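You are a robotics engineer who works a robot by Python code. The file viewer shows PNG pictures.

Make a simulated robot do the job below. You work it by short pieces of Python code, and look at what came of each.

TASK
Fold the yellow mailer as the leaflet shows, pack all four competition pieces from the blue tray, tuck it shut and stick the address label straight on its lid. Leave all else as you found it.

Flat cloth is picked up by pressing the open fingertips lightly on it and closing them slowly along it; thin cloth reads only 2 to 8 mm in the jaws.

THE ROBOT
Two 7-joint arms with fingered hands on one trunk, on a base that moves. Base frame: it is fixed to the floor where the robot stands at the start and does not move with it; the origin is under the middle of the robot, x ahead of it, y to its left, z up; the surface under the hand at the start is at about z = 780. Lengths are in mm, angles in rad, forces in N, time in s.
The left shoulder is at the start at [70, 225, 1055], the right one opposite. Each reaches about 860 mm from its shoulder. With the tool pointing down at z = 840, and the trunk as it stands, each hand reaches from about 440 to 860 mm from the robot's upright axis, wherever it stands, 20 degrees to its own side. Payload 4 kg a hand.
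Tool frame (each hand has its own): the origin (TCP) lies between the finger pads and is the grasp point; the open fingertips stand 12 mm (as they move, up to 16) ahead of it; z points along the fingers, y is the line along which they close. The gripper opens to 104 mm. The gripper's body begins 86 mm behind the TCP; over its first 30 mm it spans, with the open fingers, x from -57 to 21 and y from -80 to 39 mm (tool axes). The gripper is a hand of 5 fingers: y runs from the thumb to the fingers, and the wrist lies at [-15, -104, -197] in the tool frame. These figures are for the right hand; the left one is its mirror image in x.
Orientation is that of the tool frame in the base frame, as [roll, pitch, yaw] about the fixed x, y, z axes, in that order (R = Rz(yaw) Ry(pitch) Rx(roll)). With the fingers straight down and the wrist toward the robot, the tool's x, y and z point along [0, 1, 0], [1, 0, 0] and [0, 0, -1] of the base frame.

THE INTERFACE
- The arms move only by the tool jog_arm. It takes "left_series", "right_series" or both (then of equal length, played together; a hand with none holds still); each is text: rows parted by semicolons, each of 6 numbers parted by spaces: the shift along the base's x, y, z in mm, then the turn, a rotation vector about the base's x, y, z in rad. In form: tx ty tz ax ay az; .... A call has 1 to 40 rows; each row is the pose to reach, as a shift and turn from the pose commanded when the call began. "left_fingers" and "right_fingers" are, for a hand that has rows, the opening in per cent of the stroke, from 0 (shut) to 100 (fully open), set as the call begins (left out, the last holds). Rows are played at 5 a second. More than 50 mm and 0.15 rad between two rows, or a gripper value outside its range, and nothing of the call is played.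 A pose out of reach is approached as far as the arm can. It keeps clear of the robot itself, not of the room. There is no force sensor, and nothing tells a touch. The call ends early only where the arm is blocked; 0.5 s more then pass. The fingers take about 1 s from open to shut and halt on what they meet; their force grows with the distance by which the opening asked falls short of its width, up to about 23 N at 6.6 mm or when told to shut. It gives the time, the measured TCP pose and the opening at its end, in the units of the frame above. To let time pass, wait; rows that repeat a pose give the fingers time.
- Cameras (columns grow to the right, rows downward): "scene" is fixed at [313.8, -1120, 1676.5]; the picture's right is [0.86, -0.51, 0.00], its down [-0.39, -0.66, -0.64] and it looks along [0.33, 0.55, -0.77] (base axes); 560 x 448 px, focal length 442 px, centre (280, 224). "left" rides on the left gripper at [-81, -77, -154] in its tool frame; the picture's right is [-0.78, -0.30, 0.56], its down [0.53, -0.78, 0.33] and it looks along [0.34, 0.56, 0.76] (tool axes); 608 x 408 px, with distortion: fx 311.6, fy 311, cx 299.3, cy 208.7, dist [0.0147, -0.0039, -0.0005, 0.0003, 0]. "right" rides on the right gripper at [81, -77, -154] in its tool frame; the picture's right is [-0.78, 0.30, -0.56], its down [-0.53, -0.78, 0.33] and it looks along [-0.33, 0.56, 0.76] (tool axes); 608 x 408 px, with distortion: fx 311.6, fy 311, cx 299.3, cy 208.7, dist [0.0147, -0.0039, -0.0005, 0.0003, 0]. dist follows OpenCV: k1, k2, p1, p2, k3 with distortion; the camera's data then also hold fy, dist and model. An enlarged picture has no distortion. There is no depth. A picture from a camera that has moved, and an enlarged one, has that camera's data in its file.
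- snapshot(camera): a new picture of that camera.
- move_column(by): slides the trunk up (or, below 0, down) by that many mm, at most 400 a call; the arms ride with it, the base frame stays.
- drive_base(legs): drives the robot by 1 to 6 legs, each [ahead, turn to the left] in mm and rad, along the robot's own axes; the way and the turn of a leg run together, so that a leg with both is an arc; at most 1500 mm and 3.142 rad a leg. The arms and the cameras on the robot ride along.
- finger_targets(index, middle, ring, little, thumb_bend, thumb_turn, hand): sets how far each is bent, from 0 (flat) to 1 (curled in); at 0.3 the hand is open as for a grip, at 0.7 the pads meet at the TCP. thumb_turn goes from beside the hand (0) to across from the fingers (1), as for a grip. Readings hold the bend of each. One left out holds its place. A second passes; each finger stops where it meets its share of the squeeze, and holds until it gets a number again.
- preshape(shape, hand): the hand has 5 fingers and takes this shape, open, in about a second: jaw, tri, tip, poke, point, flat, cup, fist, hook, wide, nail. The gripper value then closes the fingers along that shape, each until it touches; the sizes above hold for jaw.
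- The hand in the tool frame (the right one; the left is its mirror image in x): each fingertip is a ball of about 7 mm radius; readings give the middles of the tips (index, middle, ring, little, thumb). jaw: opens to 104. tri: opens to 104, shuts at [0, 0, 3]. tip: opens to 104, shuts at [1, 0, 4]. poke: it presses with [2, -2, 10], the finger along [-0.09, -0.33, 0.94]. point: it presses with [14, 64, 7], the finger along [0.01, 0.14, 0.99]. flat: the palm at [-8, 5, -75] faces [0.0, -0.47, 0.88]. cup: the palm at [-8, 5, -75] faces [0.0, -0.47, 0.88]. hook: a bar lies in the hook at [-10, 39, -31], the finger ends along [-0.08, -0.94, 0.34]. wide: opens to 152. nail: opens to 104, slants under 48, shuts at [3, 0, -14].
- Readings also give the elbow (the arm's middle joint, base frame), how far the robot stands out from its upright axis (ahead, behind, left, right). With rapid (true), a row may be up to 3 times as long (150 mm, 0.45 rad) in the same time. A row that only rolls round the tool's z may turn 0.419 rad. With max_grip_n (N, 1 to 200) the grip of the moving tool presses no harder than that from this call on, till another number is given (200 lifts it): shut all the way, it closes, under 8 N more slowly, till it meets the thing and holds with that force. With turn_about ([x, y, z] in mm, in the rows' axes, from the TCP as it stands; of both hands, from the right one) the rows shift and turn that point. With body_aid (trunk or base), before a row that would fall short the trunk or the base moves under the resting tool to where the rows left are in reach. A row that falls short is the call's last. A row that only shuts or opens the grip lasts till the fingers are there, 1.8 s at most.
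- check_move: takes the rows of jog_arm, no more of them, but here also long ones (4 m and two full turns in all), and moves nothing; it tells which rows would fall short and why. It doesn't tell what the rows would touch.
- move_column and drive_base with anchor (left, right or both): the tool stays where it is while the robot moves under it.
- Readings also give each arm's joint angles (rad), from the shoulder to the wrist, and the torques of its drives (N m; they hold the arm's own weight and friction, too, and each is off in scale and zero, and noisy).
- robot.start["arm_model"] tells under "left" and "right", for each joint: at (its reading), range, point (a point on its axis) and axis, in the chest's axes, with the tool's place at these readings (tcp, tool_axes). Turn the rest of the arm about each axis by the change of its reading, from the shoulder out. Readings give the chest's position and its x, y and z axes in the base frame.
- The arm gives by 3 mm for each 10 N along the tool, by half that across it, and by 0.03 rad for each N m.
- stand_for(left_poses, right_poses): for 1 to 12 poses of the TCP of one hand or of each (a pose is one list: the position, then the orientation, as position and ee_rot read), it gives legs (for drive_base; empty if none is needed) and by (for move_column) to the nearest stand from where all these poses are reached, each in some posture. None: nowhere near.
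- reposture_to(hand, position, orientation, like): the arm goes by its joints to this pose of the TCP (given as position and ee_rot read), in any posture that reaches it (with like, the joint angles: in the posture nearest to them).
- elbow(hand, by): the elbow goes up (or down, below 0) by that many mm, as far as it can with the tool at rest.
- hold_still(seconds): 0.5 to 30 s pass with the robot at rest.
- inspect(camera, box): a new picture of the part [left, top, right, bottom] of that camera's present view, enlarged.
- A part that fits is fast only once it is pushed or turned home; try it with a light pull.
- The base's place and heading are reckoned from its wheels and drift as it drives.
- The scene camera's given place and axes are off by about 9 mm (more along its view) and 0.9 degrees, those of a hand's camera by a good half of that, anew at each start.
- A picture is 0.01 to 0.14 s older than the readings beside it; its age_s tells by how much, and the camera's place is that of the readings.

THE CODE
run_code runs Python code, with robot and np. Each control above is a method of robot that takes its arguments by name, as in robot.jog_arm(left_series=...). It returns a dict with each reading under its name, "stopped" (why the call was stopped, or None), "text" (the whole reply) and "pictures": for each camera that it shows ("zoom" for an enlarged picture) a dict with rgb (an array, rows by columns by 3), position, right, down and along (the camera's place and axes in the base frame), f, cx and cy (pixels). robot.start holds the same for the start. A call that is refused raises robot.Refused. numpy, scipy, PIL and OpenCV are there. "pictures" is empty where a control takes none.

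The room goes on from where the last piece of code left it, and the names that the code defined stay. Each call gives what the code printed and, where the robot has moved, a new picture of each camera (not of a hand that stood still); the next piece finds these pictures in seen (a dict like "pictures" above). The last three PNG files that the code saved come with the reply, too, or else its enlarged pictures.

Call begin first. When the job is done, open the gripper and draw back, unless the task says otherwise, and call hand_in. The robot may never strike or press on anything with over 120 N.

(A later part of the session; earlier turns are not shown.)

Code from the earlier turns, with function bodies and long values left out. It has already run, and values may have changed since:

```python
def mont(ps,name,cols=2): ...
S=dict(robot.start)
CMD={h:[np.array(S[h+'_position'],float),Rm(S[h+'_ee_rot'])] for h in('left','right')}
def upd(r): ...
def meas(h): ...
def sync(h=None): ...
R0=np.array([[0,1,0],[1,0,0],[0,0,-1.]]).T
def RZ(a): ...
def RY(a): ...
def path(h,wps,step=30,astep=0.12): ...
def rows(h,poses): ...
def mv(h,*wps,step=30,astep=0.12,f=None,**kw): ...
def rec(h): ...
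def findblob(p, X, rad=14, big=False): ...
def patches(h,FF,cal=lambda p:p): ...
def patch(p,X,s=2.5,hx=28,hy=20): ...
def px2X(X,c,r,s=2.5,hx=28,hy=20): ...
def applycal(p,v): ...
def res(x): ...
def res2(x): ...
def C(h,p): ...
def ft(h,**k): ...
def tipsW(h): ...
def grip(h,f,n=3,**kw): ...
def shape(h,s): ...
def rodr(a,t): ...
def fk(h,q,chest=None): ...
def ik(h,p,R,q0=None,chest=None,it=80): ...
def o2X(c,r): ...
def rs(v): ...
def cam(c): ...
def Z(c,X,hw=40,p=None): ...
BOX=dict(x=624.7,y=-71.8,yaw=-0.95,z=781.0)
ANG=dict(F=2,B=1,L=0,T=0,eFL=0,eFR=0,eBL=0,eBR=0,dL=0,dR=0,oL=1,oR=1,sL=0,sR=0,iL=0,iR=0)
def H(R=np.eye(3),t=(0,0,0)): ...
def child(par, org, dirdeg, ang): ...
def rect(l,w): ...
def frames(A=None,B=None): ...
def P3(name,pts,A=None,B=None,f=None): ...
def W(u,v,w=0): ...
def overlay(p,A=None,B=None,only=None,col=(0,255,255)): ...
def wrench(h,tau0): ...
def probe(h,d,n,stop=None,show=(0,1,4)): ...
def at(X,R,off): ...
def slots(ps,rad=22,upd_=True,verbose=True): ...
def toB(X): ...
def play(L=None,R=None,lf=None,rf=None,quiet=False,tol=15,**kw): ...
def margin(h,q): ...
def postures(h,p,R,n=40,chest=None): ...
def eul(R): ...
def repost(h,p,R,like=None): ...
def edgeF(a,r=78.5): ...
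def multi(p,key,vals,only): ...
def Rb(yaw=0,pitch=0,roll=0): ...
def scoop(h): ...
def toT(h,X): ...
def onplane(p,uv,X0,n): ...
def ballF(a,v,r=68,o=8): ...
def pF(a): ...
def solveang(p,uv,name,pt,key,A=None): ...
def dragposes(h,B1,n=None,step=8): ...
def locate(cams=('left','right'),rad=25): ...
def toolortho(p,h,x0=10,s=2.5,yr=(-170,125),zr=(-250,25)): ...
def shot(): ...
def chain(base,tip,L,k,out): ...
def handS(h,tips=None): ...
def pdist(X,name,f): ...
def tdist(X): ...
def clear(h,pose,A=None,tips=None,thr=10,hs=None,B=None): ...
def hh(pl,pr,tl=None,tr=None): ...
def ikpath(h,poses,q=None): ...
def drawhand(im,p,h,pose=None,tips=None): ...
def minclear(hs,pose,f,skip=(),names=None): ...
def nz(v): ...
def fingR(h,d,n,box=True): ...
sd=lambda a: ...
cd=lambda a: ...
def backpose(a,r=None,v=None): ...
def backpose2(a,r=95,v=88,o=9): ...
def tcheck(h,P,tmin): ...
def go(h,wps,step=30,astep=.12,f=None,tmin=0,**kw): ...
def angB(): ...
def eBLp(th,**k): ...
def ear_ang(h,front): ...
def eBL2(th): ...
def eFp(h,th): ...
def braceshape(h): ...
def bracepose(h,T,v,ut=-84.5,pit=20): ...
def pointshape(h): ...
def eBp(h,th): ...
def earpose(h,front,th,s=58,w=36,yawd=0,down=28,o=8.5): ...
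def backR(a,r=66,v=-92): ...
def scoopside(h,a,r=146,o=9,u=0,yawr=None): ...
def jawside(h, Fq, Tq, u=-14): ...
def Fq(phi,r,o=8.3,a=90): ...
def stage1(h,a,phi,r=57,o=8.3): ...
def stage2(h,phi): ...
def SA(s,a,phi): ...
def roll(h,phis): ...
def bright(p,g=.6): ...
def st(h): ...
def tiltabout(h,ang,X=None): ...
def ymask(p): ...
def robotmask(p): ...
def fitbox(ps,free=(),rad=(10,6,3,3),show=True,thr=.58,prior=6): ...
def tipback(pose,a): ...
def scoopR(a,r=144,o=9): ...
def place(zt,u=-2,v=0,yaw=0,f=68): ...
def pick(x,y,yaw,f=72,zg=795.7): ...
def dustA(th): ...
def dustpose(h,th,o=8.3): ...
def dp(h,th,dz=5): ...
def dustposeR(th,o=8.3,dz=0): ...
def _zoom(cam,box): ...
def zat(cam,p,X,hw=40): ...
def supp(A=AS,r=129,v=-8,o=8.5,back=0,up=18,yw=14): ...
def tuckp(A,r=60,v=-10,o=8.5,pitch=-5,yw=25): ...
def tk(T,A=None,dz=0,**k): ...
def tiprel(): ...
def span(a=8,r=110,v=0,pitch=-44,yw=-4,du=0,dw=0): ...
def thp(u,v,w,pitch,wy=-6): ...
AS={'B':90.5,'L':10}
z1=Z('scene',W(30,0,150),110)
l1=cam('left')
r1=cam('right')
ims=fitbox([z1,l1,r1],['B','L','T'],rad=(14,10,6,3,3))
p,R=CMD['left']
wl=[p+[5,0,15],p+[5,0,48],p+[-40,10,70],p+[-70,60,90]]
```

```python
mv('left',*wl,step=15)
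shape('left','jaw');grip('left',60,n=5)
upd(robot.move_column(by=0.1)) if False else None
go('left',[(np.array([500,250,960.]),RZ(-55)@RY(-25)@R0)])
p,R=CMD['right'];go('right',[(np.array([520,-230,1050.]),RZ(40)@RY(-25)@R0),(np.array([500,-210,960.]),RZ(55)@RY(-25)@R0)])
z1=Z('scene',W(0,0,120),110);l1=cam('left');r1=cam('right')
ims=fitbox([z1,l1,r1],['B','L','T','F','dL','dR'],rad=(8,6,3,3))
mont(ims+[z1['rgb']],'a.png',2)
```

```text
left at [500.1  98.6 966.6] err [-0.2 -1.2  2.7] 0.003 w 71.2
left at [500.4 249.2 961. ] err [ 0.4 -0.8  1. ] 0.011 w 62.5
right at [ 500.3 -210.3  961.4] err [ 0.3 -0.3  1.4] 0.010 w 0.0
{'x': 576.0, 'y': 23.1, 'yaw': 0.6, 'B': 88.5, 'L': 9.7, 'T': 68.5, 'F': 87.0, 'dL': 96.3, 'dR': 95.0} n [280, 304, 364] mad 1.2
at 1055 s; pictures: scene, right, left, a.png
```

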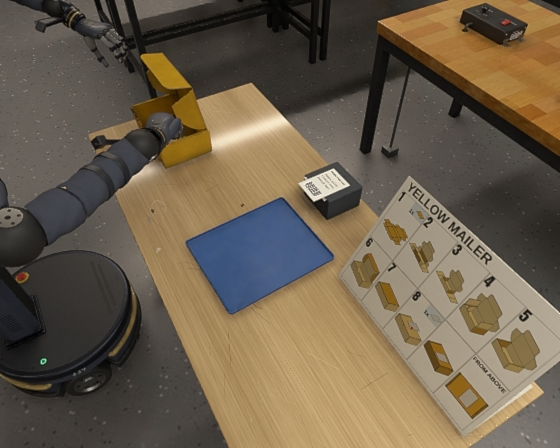

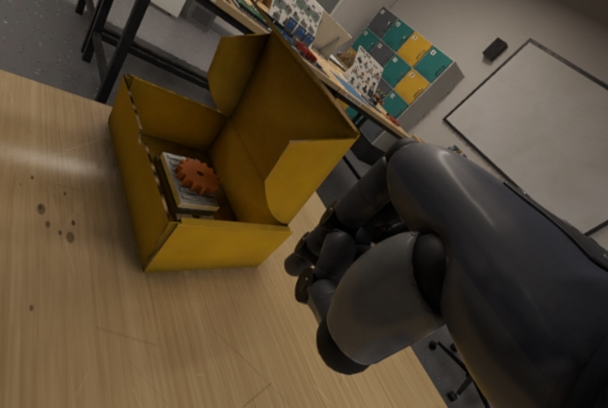

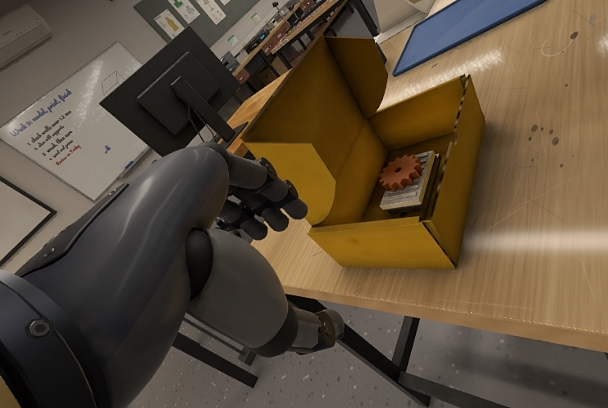

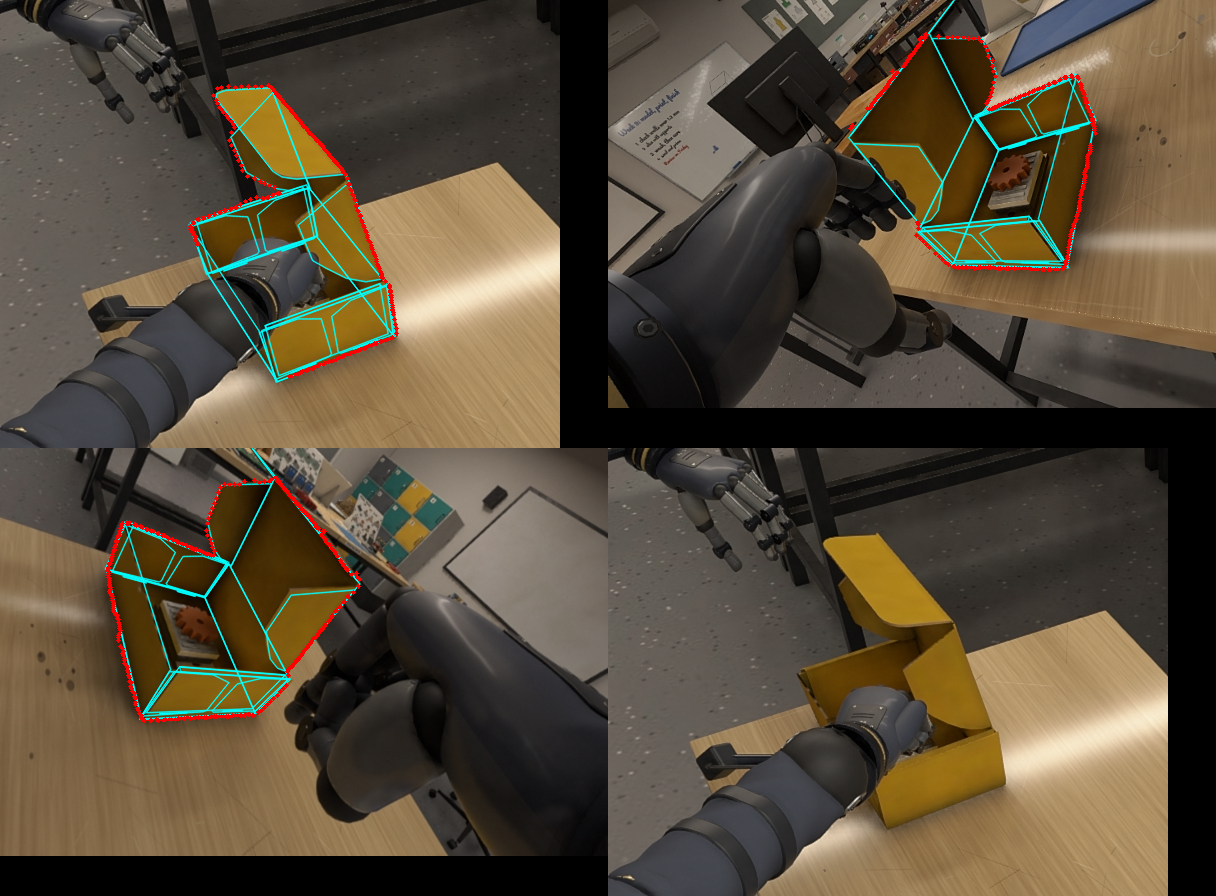

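```python
upd(robot.move_column(by=-140));sync('left');sync('right')
p,R=CMD['left'];mv('left',p+[30,60,60])
grip('left',70,n=5);ft('left',thumb_turn=0.0,thumb_bend=0.2);upd(robot.hold_still(seconds=2))
BST=np.array(S['left_fingertips']);print(BST)
def lineR(d,n,dt=(0,0.61,0.79)):
    dt=nz(dt);nt=nz([0,dt[2],-dt[1]]);d=nz(d);n=nz(np.array(n,float)-d*(d@np.array(n,float)))
    return RZ(BOX['yaw'])@np.stack([d,n,np.cross(d,n)],1)@np.stack([dt,nt,np.cross(dt,nt)],1).T
def bstop(v=65,w=45,yw=10,down=22,gap=1,dv=0):
    R=lineR([sd(yw)*cd(down),-cd(yw)*cd(down),-sd(down)],[1,0,0]);return at(W(77.5+7.3+1+gap,v+dv,w),R,BST[1])
for yw in(0,6,12,18):
  for v in(55,75):
    P=bstop(v,yw=yw);wr_=P[0]+P[1]@[15,-104,-197]
    print(yw,v,round(np.linalg.norm(wr_-[70,225,1035])),toB(P[0]+BST@P[1].T).round(0).tolist() if v==75 else '',clear('left',P,thr=12))
```

```text
left at [532.  311.  879.4] err [ 2.1  0.7 -1.2] 0.002 w 62.5
[[ -6.   42.9   4. ]
 [ 11.4  42.6   3.8]
 [ 26.9  44.4  -0.2]
 [ 41.9  44.5 -13.4]
 [-98.9 -50.3 -55.2]]
0 55 614  thumb3/dL:-6.2 thumb2/dL:1.3 index3/B:1.4 middle3/B:1.7 thumb3/L:1.8 thumb2/L:2.1 ring3/B:5.9 index3/L:10.3
0 75 617 [[87.0, 68.0, 61.0], [87.0, 75.0, 45.0], [91.0, 83.0, 31.0], [99.0, 98.0, 21.0], [49.0, 130.0, 186.0]] index3/B:1.4 middle3/B:1.7 ring3/B:5.9 index3/L:10.3
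6 55 591  thumb3/dL:-7.4 thumb2/dL:-0.8 index3/B:1.4 middle3/B:1.7 ring3/B:5.6 thumb2/L:7.3 thumb3/L:8 index3/L:10.3 index2/B:11.7
6 75 594 [[87.0, 68.0, 61.0], [87.0, 75.0, 45.0], [90.0, 83.0, 32.0], [98.0, 99.0, 22.0], [39.0, 126.0, 185.0]] index3/B:1.4 middle3/B:1.7 ring3/B:5.6 index3/L:10.3 thumb3/dL:10.7 index2/B:11.7
12 55 567  thumb3/dL:-7.8 thumb2/dL:-4.3 index3/B:1.4 middle3/B:1.7 ring3/B:5.4 index3/L:10.4 index2/B:10.7 little3/B:11.6
12 75 570 [[87.0, 68.0, 61.0], [87.0, 75.0, 45.0], [90.0, 83.0, 32.0], [96.0, 100.0, 22.0], [30.0, 120.0, 183.0]] index3/B:1.4 middle3/B:1.7 ring3/B:5.4 thumb3/dL:6.3 index3/L:10.4 index2/B:10.7 little3/B:11.6
18 55 543  thumb2/dL:-9.1 thumb3/dL:-8.6 index3/B:1.5 middle3/B:1.7 ring3/B:5.1 little1/oL:9 little2/oL:9.4 little1/B:9.5 little2/B:9.5
18 75 546 [[87.0, 68.0, 61.0], [87.0, 75.0, 45.0], [90.0, 84.0, 32.0], [95.0, 101.0, 23.0], [21.0, 113.0, 181.0]] thumb3/dL:0.5 index3/B:1.5 middle3/B:1.7 ring3/B:5.1 little2/oL:8.8 little2/B:9.5 index2/B:9.6 little2/eBL:9.6 little3/oL:9.7
at 1063 s; pictures: scene, right, left
```

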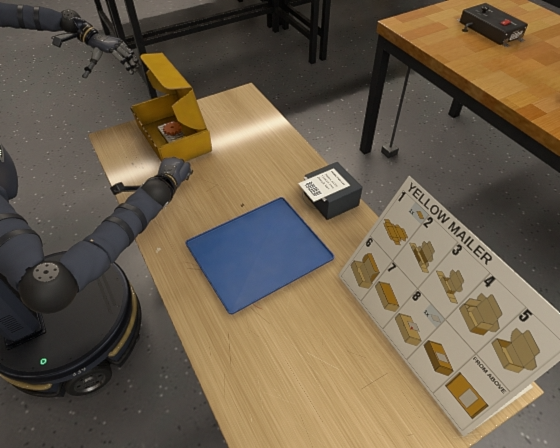

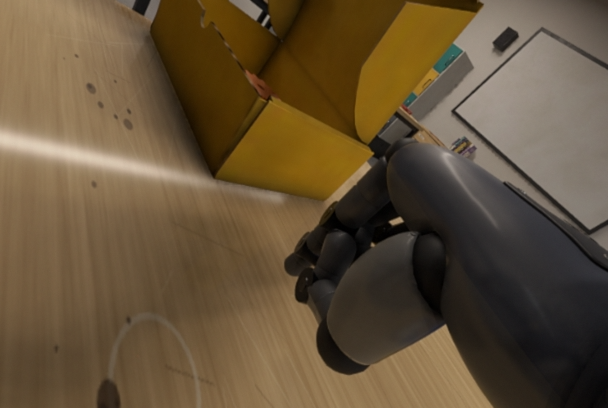

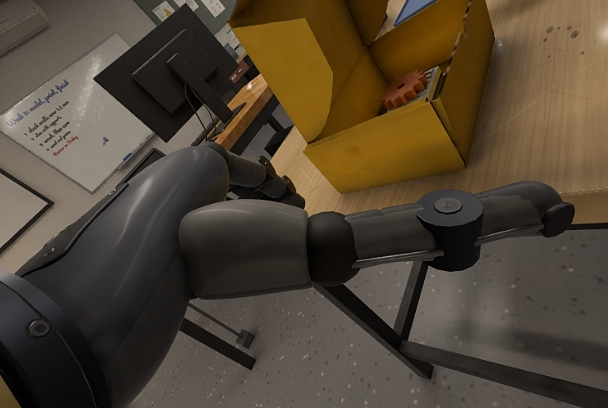

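```python
ft('left',thumb_turn=1.0,thumb_bend=0.0);upd(robot.hold_still(seconds=2))
BST=np.array(S['left_fingertips']);print(BST)
for yw in(6,12):
  for v in(45,60):
    P=bstop(v,yw=yw,down=15,w=42);wr_=P[0]+P[1]@[15,-104,-197]
    print(yw,v,round(np.linalg.norm(wr_-[70,225,1035])),toB(P[0]+BST@P[1].T).round(0).tolist(),clear('left',P,thr=12))
def closep(a,T,r,v=45,o=7,B=None,pitch=None,yw=28):
    B=ANG['B'] if B is None else B
    A={'B':B,'L':a+90-B,'T':T};pitch=np.interp(a+T,[80,100,165],[-20,-25,-52]) if pitch is None else pitch
    return tuckp(A,r=r,v=v,o=o,pitch=pitch,yw=yw),A
CP=[(8,60,56),(8,69,56),(11,79,56),(18,84,55),(26,87,54),(34,90,53),(42,94,52),(49,98,50),(55,101,49),(60,101,48),(64,101,47),(68,100,44)]
for a,T,r in CP:
    P,A=closep(a,T,r);print(a,T,toB(P[0]).round(0),'tip',toB(P3('T',[(73,0,0)],A)[0]).round(0),clear('right',P,A,thr=10),hh(bstop(55),P))
```

```text
[[ -6.   42.9   4. ]
 [ 11.4  42.6   3.8]
 [ 26.9  44.4  -0.2]
 [ 42.7  46.6 -13.7]
 [ -2.1 -77.6  -7. ]]
6 45 597 [[87.0, 40.0, 59.0], [87.0, 45.0, 42.0], [90.0, 51.0, 28.0], [99.0, 65.0, 15.0], [-10.0, 112.0, 74.0]] thumb2/oL:-8.9 thumb3/oL:-8.6 thumb3/iL:-8.4 thumb2/sL:-8.3 thumb3/sL:-7.8 thumb2/iL:-2.9 index3/B:1.5 middle3/B:1.7 thumb3/eFL:2.6
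6 60 599 [[87.0, 55.0, 59.0], [87.0, 60.0, 42.0], [90.0, 66.0, 28.0], [99.0, 80.0, 15.0], [-10.0, 127.0, 74.0]] thumb3/oL:-1.1 thumb3/sL:0.3 index3/B:1.5 middle3/B:1.7 thumb3/iL:4.9 thumb3/eFL:5.2 ring3/B:5.7 thumb2/oL:6.1 thumb2/sL:6.2
12 45 572 [[87.0, 40.0, 59.0], [87.0, 45.0, 42.0], [90.0, 52.0, 28.0], [98.0, 67.0, 15.0], [-16.0, 102.0, 72.0]] thumb2/oL:-10 thumb2/sL:-9.5 thumb2/iL:-9.1 thumb3/iL:-8.6 thumb3/sL:-6.2 thumb3/oL:-2.6 thumb1/oL:0.8 thumb1/sL:0.8 index3/B:1.5
12 60 575 [[87.0, 55.0, 59.0], [87.0, 60.0, 42.0], [90.0, 67.0, 28.0], [98.0, 82.0, 15.0], [-16.0, 117.0, 72.0]] thumb3/oL:-7.9 thumb3/iL:-4.9 thumb3/eFL:-3.8 thumb3/sL:-3.1 thumb2/oL:-1.9 thumb2/sL:-1.3 index3/B:1.5 middle3/B:1.7 thumb2/iL:4.1
8 60 [  9.  41. 255.] tip [-10.  -0. 252.] index3/T:-1 cam/index3:144
8 69 [  5.  41. 247.] tip [-14.  -0. 241.] index3/T:-1.2 cam/index3:143
11 79 [ -6.  41. 233.] tip [-23.  -0. 223.] index3/T:-1.5 cam/index3:144
18 84 [-23.  41. 217.] tip [-39.  -0. 204.] index3/T:-1.8 thumb3/index3:133
26 87 [-40.  41. 199.] tip [-55.  -0. 182.] index3/T:-2 thumb3/index3:120
34 90 [-53.  41. 179.] tip [-66.  -0. 160.] index3/T:-2.2 thumb3/index3:107
42 94 [-63.  41. 157.] tip [-72.  -0. 135.] index3/T:-2.3 thumb3/index3:96
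49 98 [-68.  41. 139.] tip [-74.  -0. 114.] index3/T:-2.4 index2/T:9.3 thumb3/index3:87
55 101 [-71.  41. 122.] tip [-74.  -0.  96.] index3/T:-2.5 index2/T:8.3 thumb3/index3:81
60 101 [-74.  41. 110.] tip [-75.  -0.  82.] index3/T:-2.5 index2/T:7.7 ring1/T:9.7 ring2/T:9.7 thumb3/index3:79
64 101 [-75.  41. 100.] tip [-75.  -0.  72.] index3/T:-2.5 index2/T:7.2 ring1/T:7.9 ring2/T:7.9 thumb3/index3:77
68 100 [-77.  41.  93.] tip [-75.  -0.  61.] index3/T:-2.5 ring1/T:5.9 ring2/T:5.9 index3/F:6.2 index2/T:6.7 ring1/L:6.8 ring2/L:6.8 middle1/L:7.7 middle1/T:7.7 thumb3/index3:77
at 1067 s; pictures: scene, left
```

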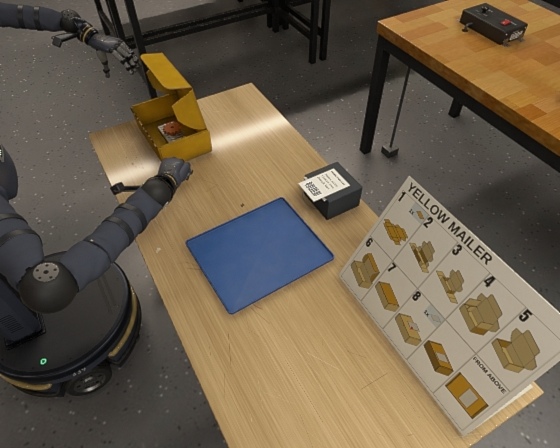

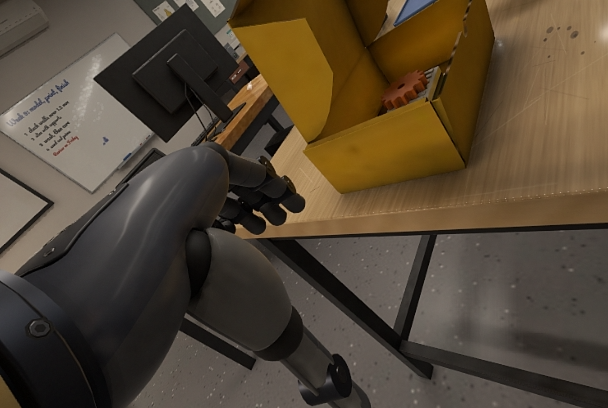

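```python
Pb=bstop(72,yw=6,down=15,w=44,gap=0)
wl=[(Pb[0]+[-20,130,40],Pb[1]),Pb[0]+[8,80,10],Pb[0]+[8,0,0],Pb]
print([clear('left',q,thr=7) for q in path('left',wl)])
go('left',wl,step=25)
P0,_=closep(8,52,56,v=62)
wr=[(np.array([500,-200,1000.]),RZ(40)@RY(-22)@R0),(np.array([510,-150,1085.]),P0[1]),(P0[0]+[0,0,40],P0[1]),P0]
print([clear('right',q,thr=12) for q in path('right',wr)])
go('right',wr)
z1=Z('scene',W(0,0,120),110);l1=cam('left');r1=cam('right')
ims=fitbox([z1,l1,r1],['B','L','T'],rad=(6,3,3))
mont(ims,'a.png',2);tiprel();print(toB(tipsW('left')).round(0))
```

```text
['', '', '', '', '', '', '', '', '', '', '', '', '', '', '', '', '', '', '', 'index3/B:0.4 middle3/B:0.7 ring3/B:4.7']
left at [628.2 116.  842.2] err [ 1.6 -1.6 -0.5] 0.007 w 107.4
['', '', '', '', '', '', '', '', '', '', '', '', '', '', '', '', '', '', '', '', '']
right at [ 587.7   83.2 1041.2] err [-0.5  1.7 -1.1] 0.007 w 0.0
{'x': 578.9, 'y': 22.9, 'yaw': 0.8, 'B': 89.8, 'L': 9.0, 'T': 60.0} n [194, 169, 24] mad 0.5
L [-18.3  65.4  -6.3]
T [ 51.8  62.5 -15. ]
[[ 85.  65.  60.]
 [ 85.  70.  43.]
 [ 89.  77.  29.]
 [ 98.  91.  16.]
 [-11. 137.  76.]]
at 1076 s; pictures: scene, right, left, a.png
```

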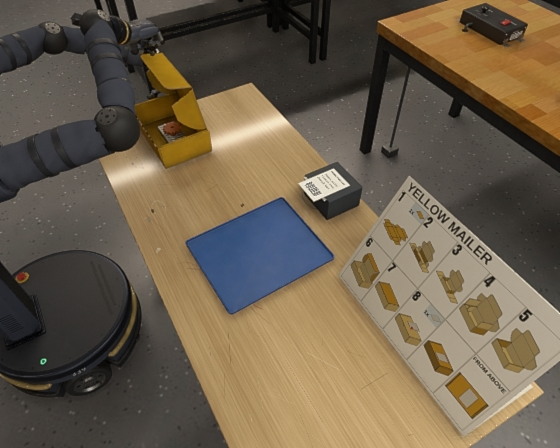

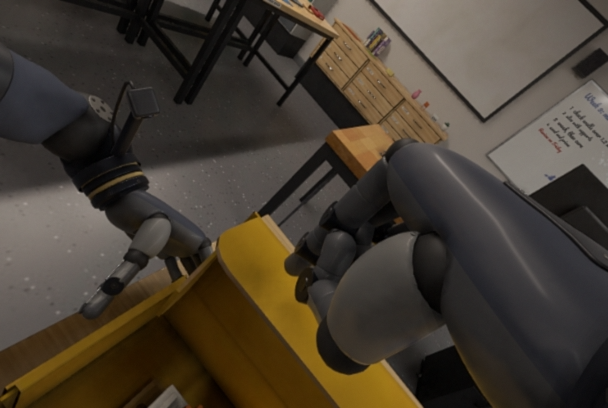

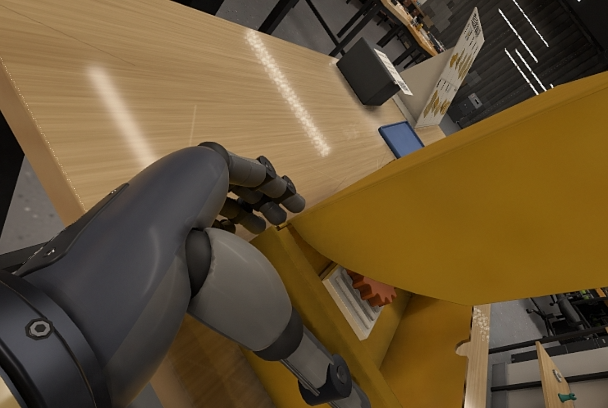

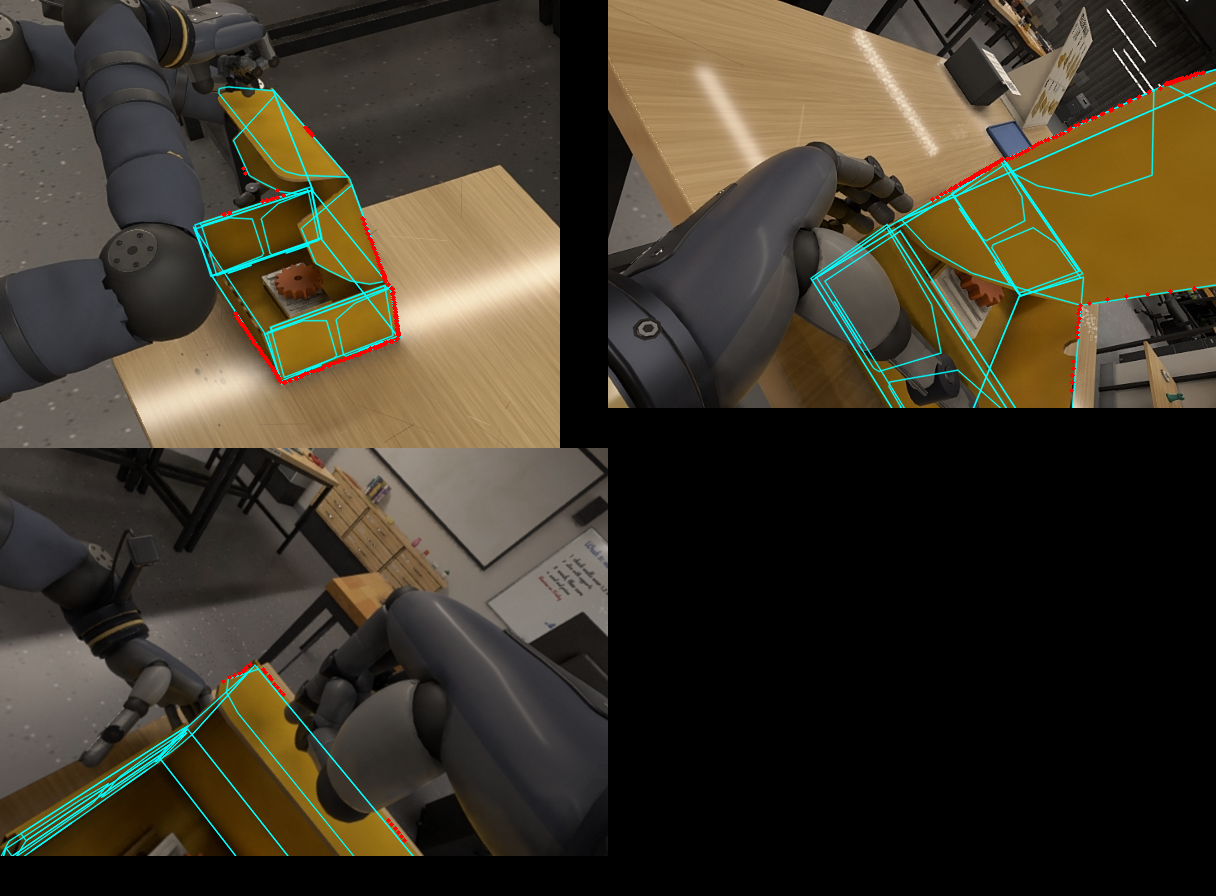

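```python
ANG['T']=68
def cl(a,T,r,**k): return closep(a,T,r,v=62,**k)[0]
mv('right',*[cl(*c) for c in[(8,69,54),(11,79,54),(18,84,54),(26,87,53),(34,90,52)]],step=7)
def look3(free=('B','L','T'),rad=(10,6,3,3),X=None,hw=100):
    global z1,l1,r1
    z1=Z('scene',W(0,0,100) if X is None else X,hw);l1=cam('left');r1=cam('right')
    ims=fitbox([z1,l1,r1],list(free),rad=rad);return ims
ANG.update(L=34,T=90)
ims=look3();mont(ims+[z1['rgb']],'a.png',2);tiprel();print(toB(tipsW('left')[:2]).round(0))
```

```text
right at [522.8  79.9 961.7] err [-1.2 -0.2  1.1] 0.005 w 0.0
{'x': 578.4, 'y': 24.0, 'yaw': 1.1, 'B': 89.2, 'L': 37.1, 'T': 95.1} n [174, 156, 52] mad 0.8
L [-19.   63.7   3.1]
T [ 42.7  60.5 -13.3]
[[86. 64. 60.]
 [86. 69. 43.]]
at 1080 s; pictures: scene, right, a.png
```

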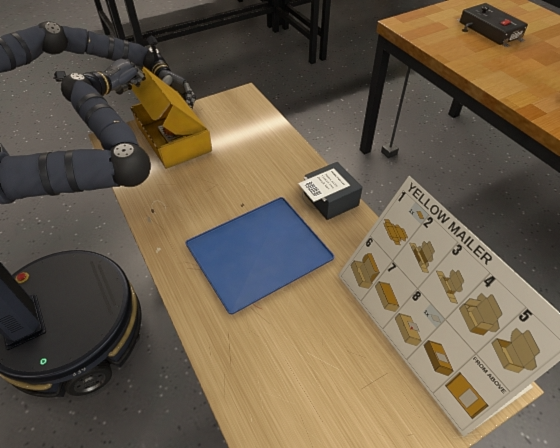

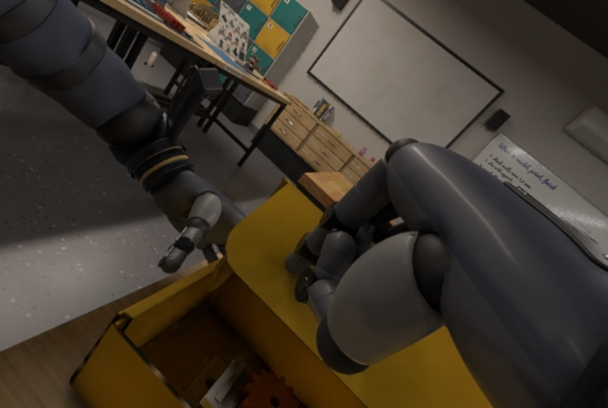

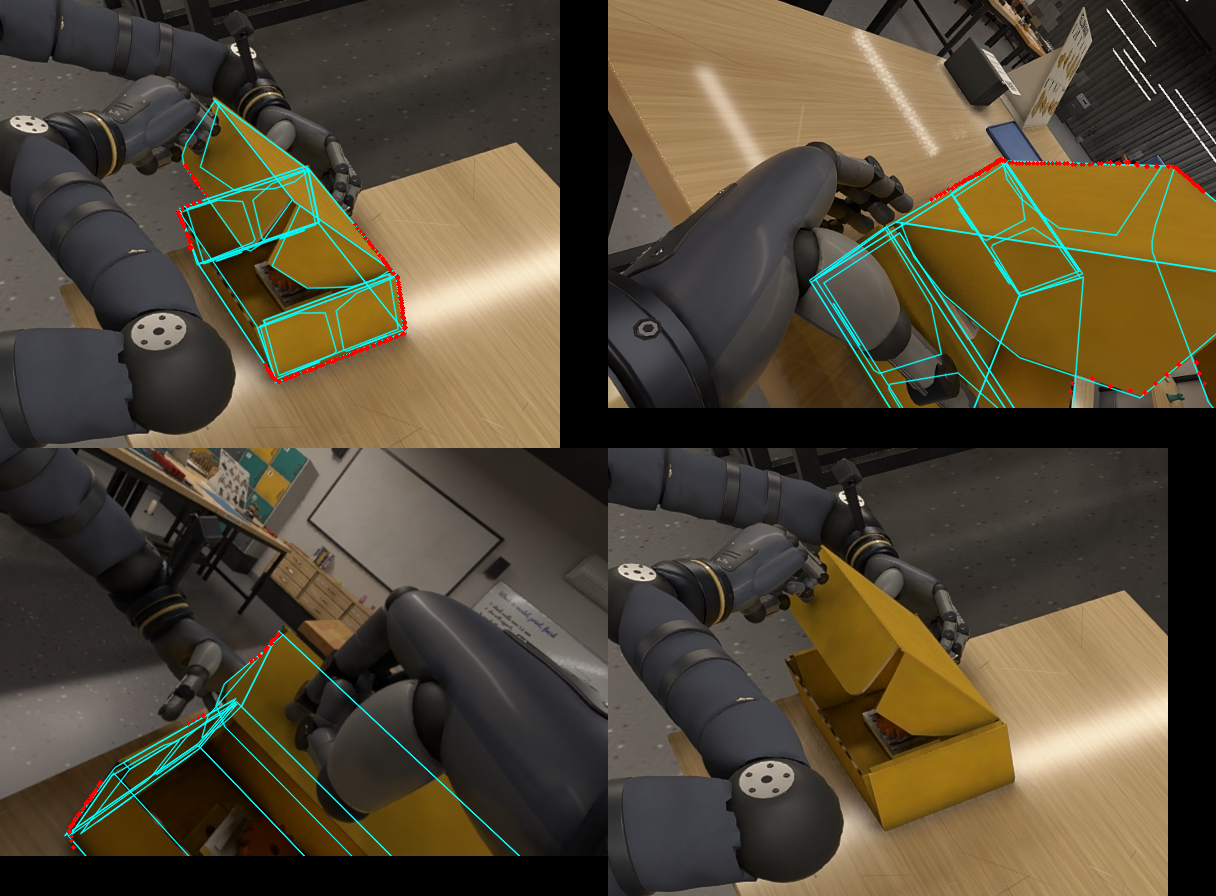

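```python
mv('right',*[cl(*c) for c in[(42,92,46),(48,96,45),(53,99,45),(56,100,44)]],step=6)
ANG.update(L=57,T=99)
ims=look3(free=('B','L','F'),rad=(6,3,3),X=W(-60,-50,90),hw=60);tiprel();print(toB(tipsW('left')[:2]).round(0))
mont([overlay(z1,only=['T','F','oR']),z1['rgb'],overlay(r1,only=['T','F','oL']),bright(r1['rgb']) if False else r1['rgb']],'a.png',2)
```

```text
right at [506.7  79.5 903.3] err [ 0.6 -0.8 -2.5] 0.009 w 0.0
{'x': 579.6, 'y': 21.3, 'yaw': 1.0, 'B': 89.1, 'L': 386.6, 'F': 87.9} n [215, 99, 37] mad 0.6
L [-19.1  65.7  -0.2]
T [119.8  62.3  27. ]
[[86. 66. 60.]
 [86. 71. 43.]]
at 1083 s; pictures: scene, right, a.png
```

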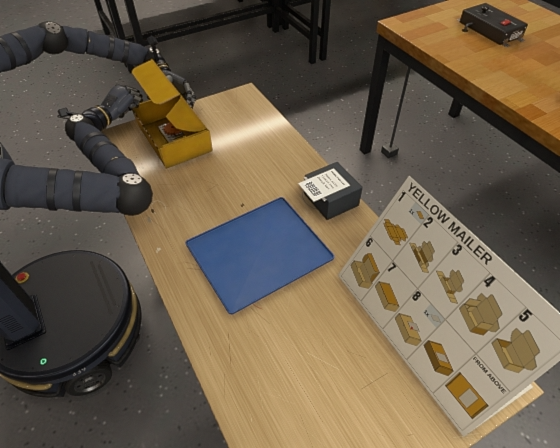

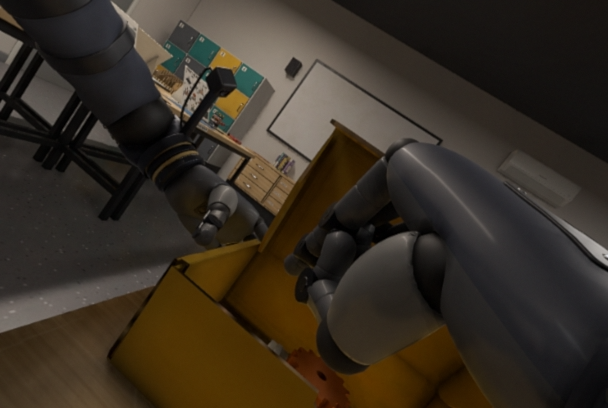

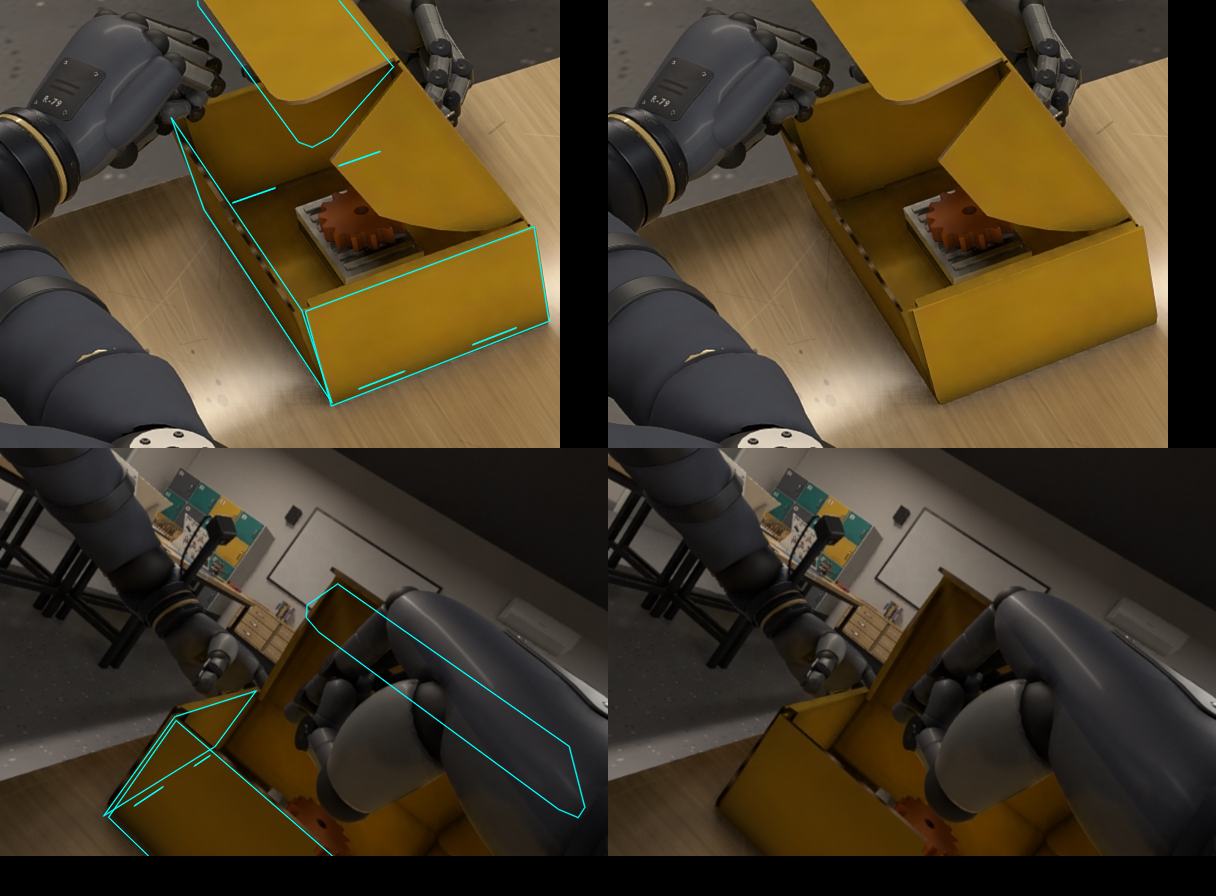

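```python
p,R=CMD['right'];mv('right',p+[-30,-10,0],(p+[-55,-60,30],RZ(20)@RY(-35)@R0),(p+[-55,-110,90],RZ(20)@RY(-25)@R0))
shape('right','jaw');grip('right',48,n=6);CG=np.array(S['right_fingertips']);print(CG)
ANG.update(L=26,T=74,B=89,F=87)
ims=look3(free=('B','L','T','F'),rad=(10,6,3,3));mont(ims+[z1['rgb']],'a.png',2)
```

```text
right at [452.  -29.9 995.7] err [ 0.9 -0.2 -0.1] 0.009 w 0.0
[[  5.9  31.9   3.9]
 [-11.7  31.6   4.8]
 [-27.1  33.4   0. ]
 [-41.7  34.2 -12. ]
 [ -0.5 -31.6   2.7]]
{'x': 578.7, 'y': 22.2, 'yaw': 0.8, 'B': 88.5, 'L': 25.6, 'T': 67.2, 'F': 86.2} n [265, 145, 150] mad 0.8
at 1088 s; pictures: scene, right, a.png
```

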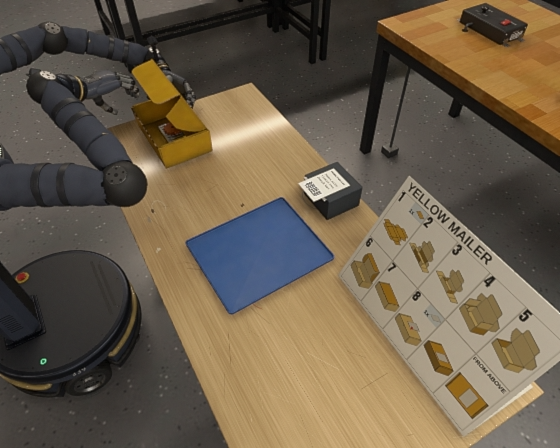

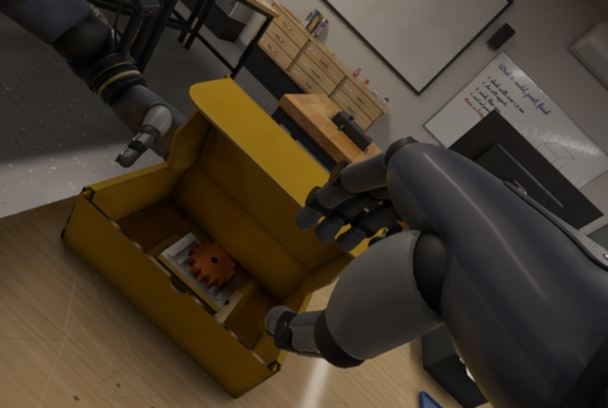

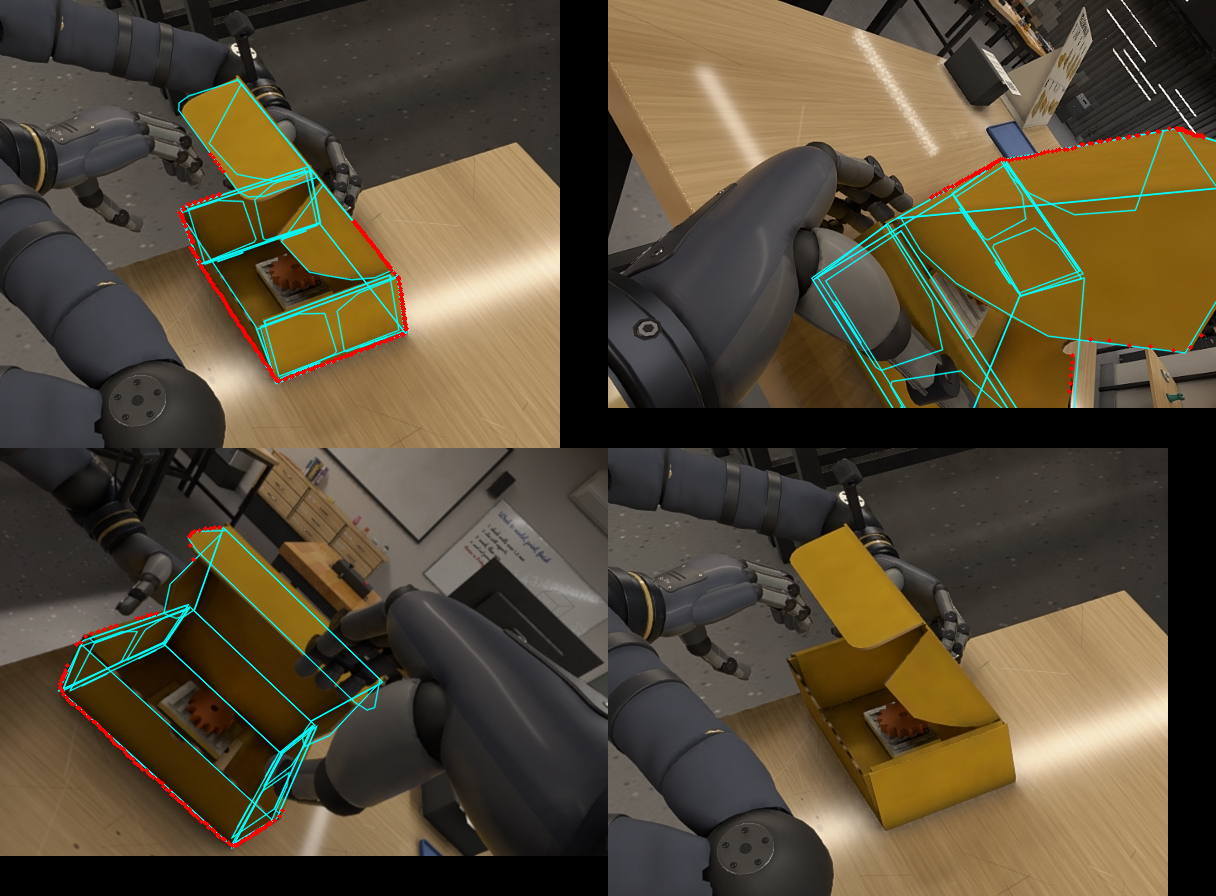

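```python
def cgrip(a,T,rT=50,v=58,B=None,oT=7.5,oL=8.0,tw=12):
    B=ANG['B'] if B is None else B;A={'B':B,'L':a+90-B,'T':T}
    Xt=P3('T',[(rT,v,-oT)],A)[0];fL=frames(A)['L'];n=fL[:3,2]
    def Rp(pt): return RZ(BOX['yaw'])@RY(pt)@RZ(0)@R0@RY(-tw)
    def g(pt):
        p,R=at(Xt,Rp(pt),CG[4]);return ((p+CG[:3]@R.T-fL[:3,3])@n).max()+oL
    pts=np.arange(-a-15,-a+60,.1);vals=np.array([g(x) for x in pts]);pt=pts[np.argmin(np.abs(vals))]
    return at(Xt,Rp(pt),CG[4]),A,pt
CP=[(30,88),(36,92),(44,96),(52,99),(57,101),(61,101),(65,101),(68,100)]
for tw in(12,-12):
  print(tw,(Rb()@RY(-tw))[:,2].round(2))
tw=12
for a,T in CP:
    P,A,pt=cgrip(a,T);print(a,T,round(pt),toB(P[0]).round(0),'tip',toB(P3('T',[(73,0,0)],A)[0]).round(0),clear('right',P,A,thr=8),hh(meas('left'),P))
P0=cgrip(30,88)[0]
wr=[(np.array([470,0,1075.]),P0[1]),(P0[0]+[8,0,60],P0[1]),(P0[0]+[8,0,35],P0[1])]
PR=path('right',wr);print([clear('right',q,thr=10) for q in PR])
print(robot.check_move(right_series=rows('right',path('right',wr+[cgrip(*c)[0] for c in CP],step=45,astep=.14)))['text'])
```

```text
12 [ 0.   -0.21 -0.98]
-12 [-0.    0.21 -0.98]
30 88 -7 [-13.  59. 196.] tip [-61.  -0. 172.] thumb3/T:-0.7 index3/L:0 middle3/L:0.8 ring3/L:5.5 ring3/T:7.7 thumb2/index3:127
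36 92 -15 [-24.  59. 183.] tip [-67.  -0. 153.] thumb3/T:-0.7 index3/L:0 middle3/L:0.8 ring3/L:5.3 thumb3/thumb3:118
44 96 -23 [-35.  59. 166.] tip [-72.  -0. 128.] thumb3/T:-0.7 index3/L:0 middle3/L:0.7 ring3/L:5.2 thumb3/thumb3:107
52 99 -31 [-44.  59. 147.] tip [-75.  -0. 105.] thumb3/T:-0.7 index3/L:0 middle3/L:0.7 ring3/L:5.2 thumb3/index3:98
57 101 -36 [-49.  59. 135.] tip [-74.  -0.  90.] thumb3/T:-0.7 index3/L:0 middle3/L:0.7 ring3/L:5.2 thumb3/index3:91
61 101 -40 [-52.  59. 126.] tip [-75.  -0.  80.] thumb3/T:-0.7 index3/L:0 middle3/L:0.7 ring3/L:5.2 thumb3/index3:87
65 101 -44 [-55.  59. 117.] tip [-75.  -0.  69.] thumb3/T:-0.7 index3/L:0 middle3/L:0.7 ring3/L:5.2 thumb3/F:8 thumb3/index3:83
68 100 -47 [-58.  59. 110.] tip [-75.  -0.  61.] thumb3/T:-0.7 index3/L:0 thumb3/F:0.1 middle3/L:0.7 ring3/L:5.2 thumb3/index3:80
['', '', '', '', '', '', '', '', '', '', 'thumb3/T:4.2']
every row is in reach
right fingertips at the last pose, as now bent (base frame): [[545.0, 87.0, 910.0], [543.0, 70.0, 912.0], [538.0, 55.0, 918.0], [528.0, 43.0, 929.0], [500.0, 80.0, 864.0]]
at 1088 s; pictures: scene
```

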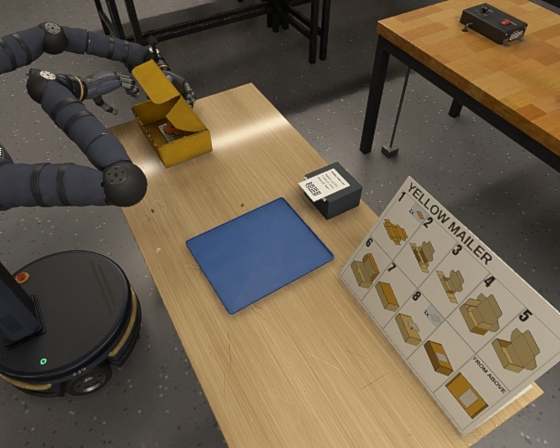

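```python
def cg(a,T,**k): return cgrip(a,T,tw=-10,**k)[0]
for a,T in CP[::2]:
    P,A,pt=cgrip(a,T,tw=-10);print(a,T,round(pt),clear('right',P,A,thr=8))
P0=cg(30,88)
wr=[(np.array([470,0,1075.]),P0[1]),(P0[0]+[8,0,65],P0[1]),(P0[0]+[8,0,38],P0[1])]
print([clear('right',q,thr=10) for q in path('right',wr)])
go('right',wr)
mv('right',P0[0]+[7,0,12],P0,cg(36,92),cg(44,96),step=6,astep=.06)
ANG.update(L=45,T=95)
ims=look3(free=('B','L','T'),rad=(8,6,3,3),X=W(-30,0,110),hw=80);tiprel()
mont(ims+[z1['rgb']],'a.png',2)
def threl():
    f_=frames();T_=tipsW('right')
    print('thumb',(np.linalg.inv(f_['T'])@np.r_[T_[4],1])[:3].round(1),'mid',(np.linalg.inv(f_['L'])@np.r_[T_[1],1])[:3].round(1),'tucktip',toB(P3('T',[(73,0,-1.5)])[0]).round(1),'wall',toB(P3('F',[(78,0,1.5)])[0]).round(1))
threl()
```

```text
30 88 -9 thumb3/T:-0.7 middle3/L:-0 index3/L:1.7 ring3/L:2.4 little3/L:6.4 little3/T:7.3
44 96 -25 thumb3/T:-0.7 middle3/L:-0 index3/L:1.5 ring3/L:2.4 little3/L:6.1 little2/L:7.3 little2/T:7.3 little3/T:7.3
57 101 -38 thumb3/T:-0.7 middle3/L:-0 index3/L:1.5 ring3/L:2.3 little3/L:6.1 little2/L:7.1 little2/T:7.2 little3/T:7.7
65 101 -46 thumb3/T:-0.7 middle3/L:-0 index3/L:1.5 ring3/L:2.3 little3/L:6.1 little2/L:7.1 little2/T:7.2 little3/T:7.7 thumb3/F:8
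['', '', '', '', '', '', '', '', '', 'thumb3/T:7.2']
right at [ 574.2   80.1 1014.3] err [ 1.6  0.1 -1.7] 0.005 w 49.4
right at [540.6  80.6 947.2] err [-1.4  0.9 -0.4] 0.006 w 49.4
{'x': 580.0, 'y': 21.9, 'yaw': 0.7, 'B': 89.3, 'L': 46.3, 'T': 95.0} n [149, 108, 4] mad 0.4
L [-17.2  65.6   6.7]
T [-10.2  65.8  18.9]
thumb [47.7 59.6 -8. ] mid [127.5  48.6 -10.2] tucktip [-77.1  -0.  125.6] wall [-79.7   0.   77.9]
at 1094 s; pictures: scene, right, a.png
```

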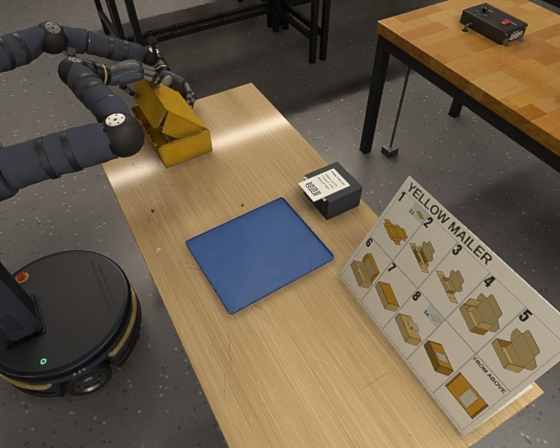

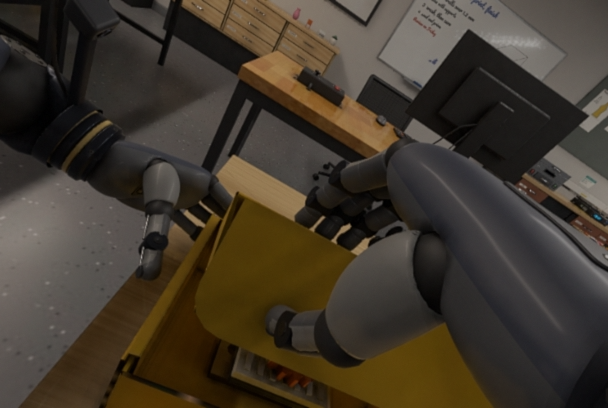

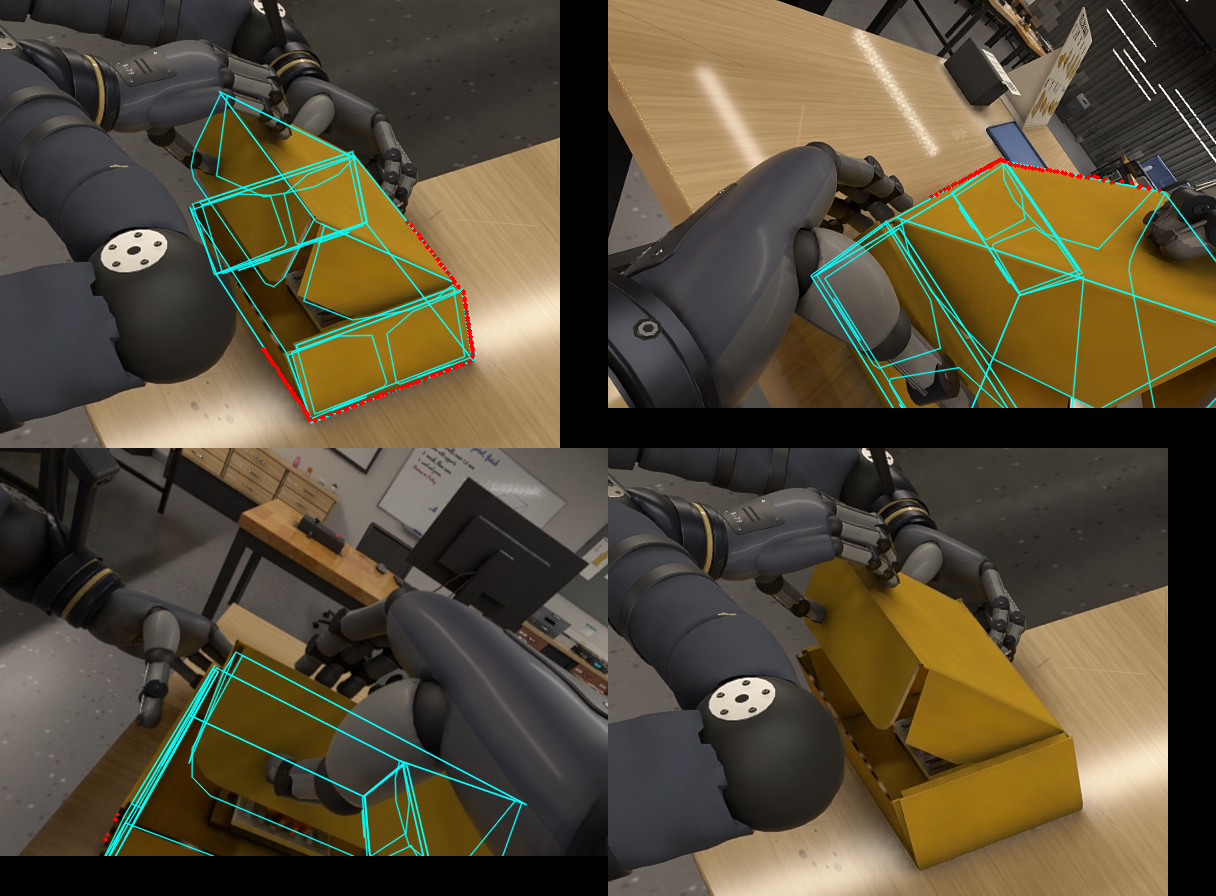

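```python
mv('right',cg(52,99),cg(58,101),step=5,astep=.05)
ANG.update(L=59,T=100)
ims=look3(free=('B','L'),rad=(5,3,3),X=W(-70,-40,90),hw=48);threl()
rz=Z('right',W(-76,90,85),150)
mont([overlay(z1,only=['T','F']),z1['rgb'],overlay(rz,only=['T','F']),bright(rz)],'a.png',2)
```

```text
right at [528.2  79.9 914.6] err [ 0.4  0.5 -0.4] 0.006 w 50.9
{'x': 579.8, 'y': 23.4, 'yaw': 0.5, 'B': 89.2, 'L': 59.5} n [51, 126, 10] mad 0.6
thumb [48.8 56.3 -7.6] mid [121.8  46.5  -9.3] tucktip [-78.1   0.   86.9] wall [-79.7  -0.   77.9]
at 1096 s; pictures: scene, right, a.png
```

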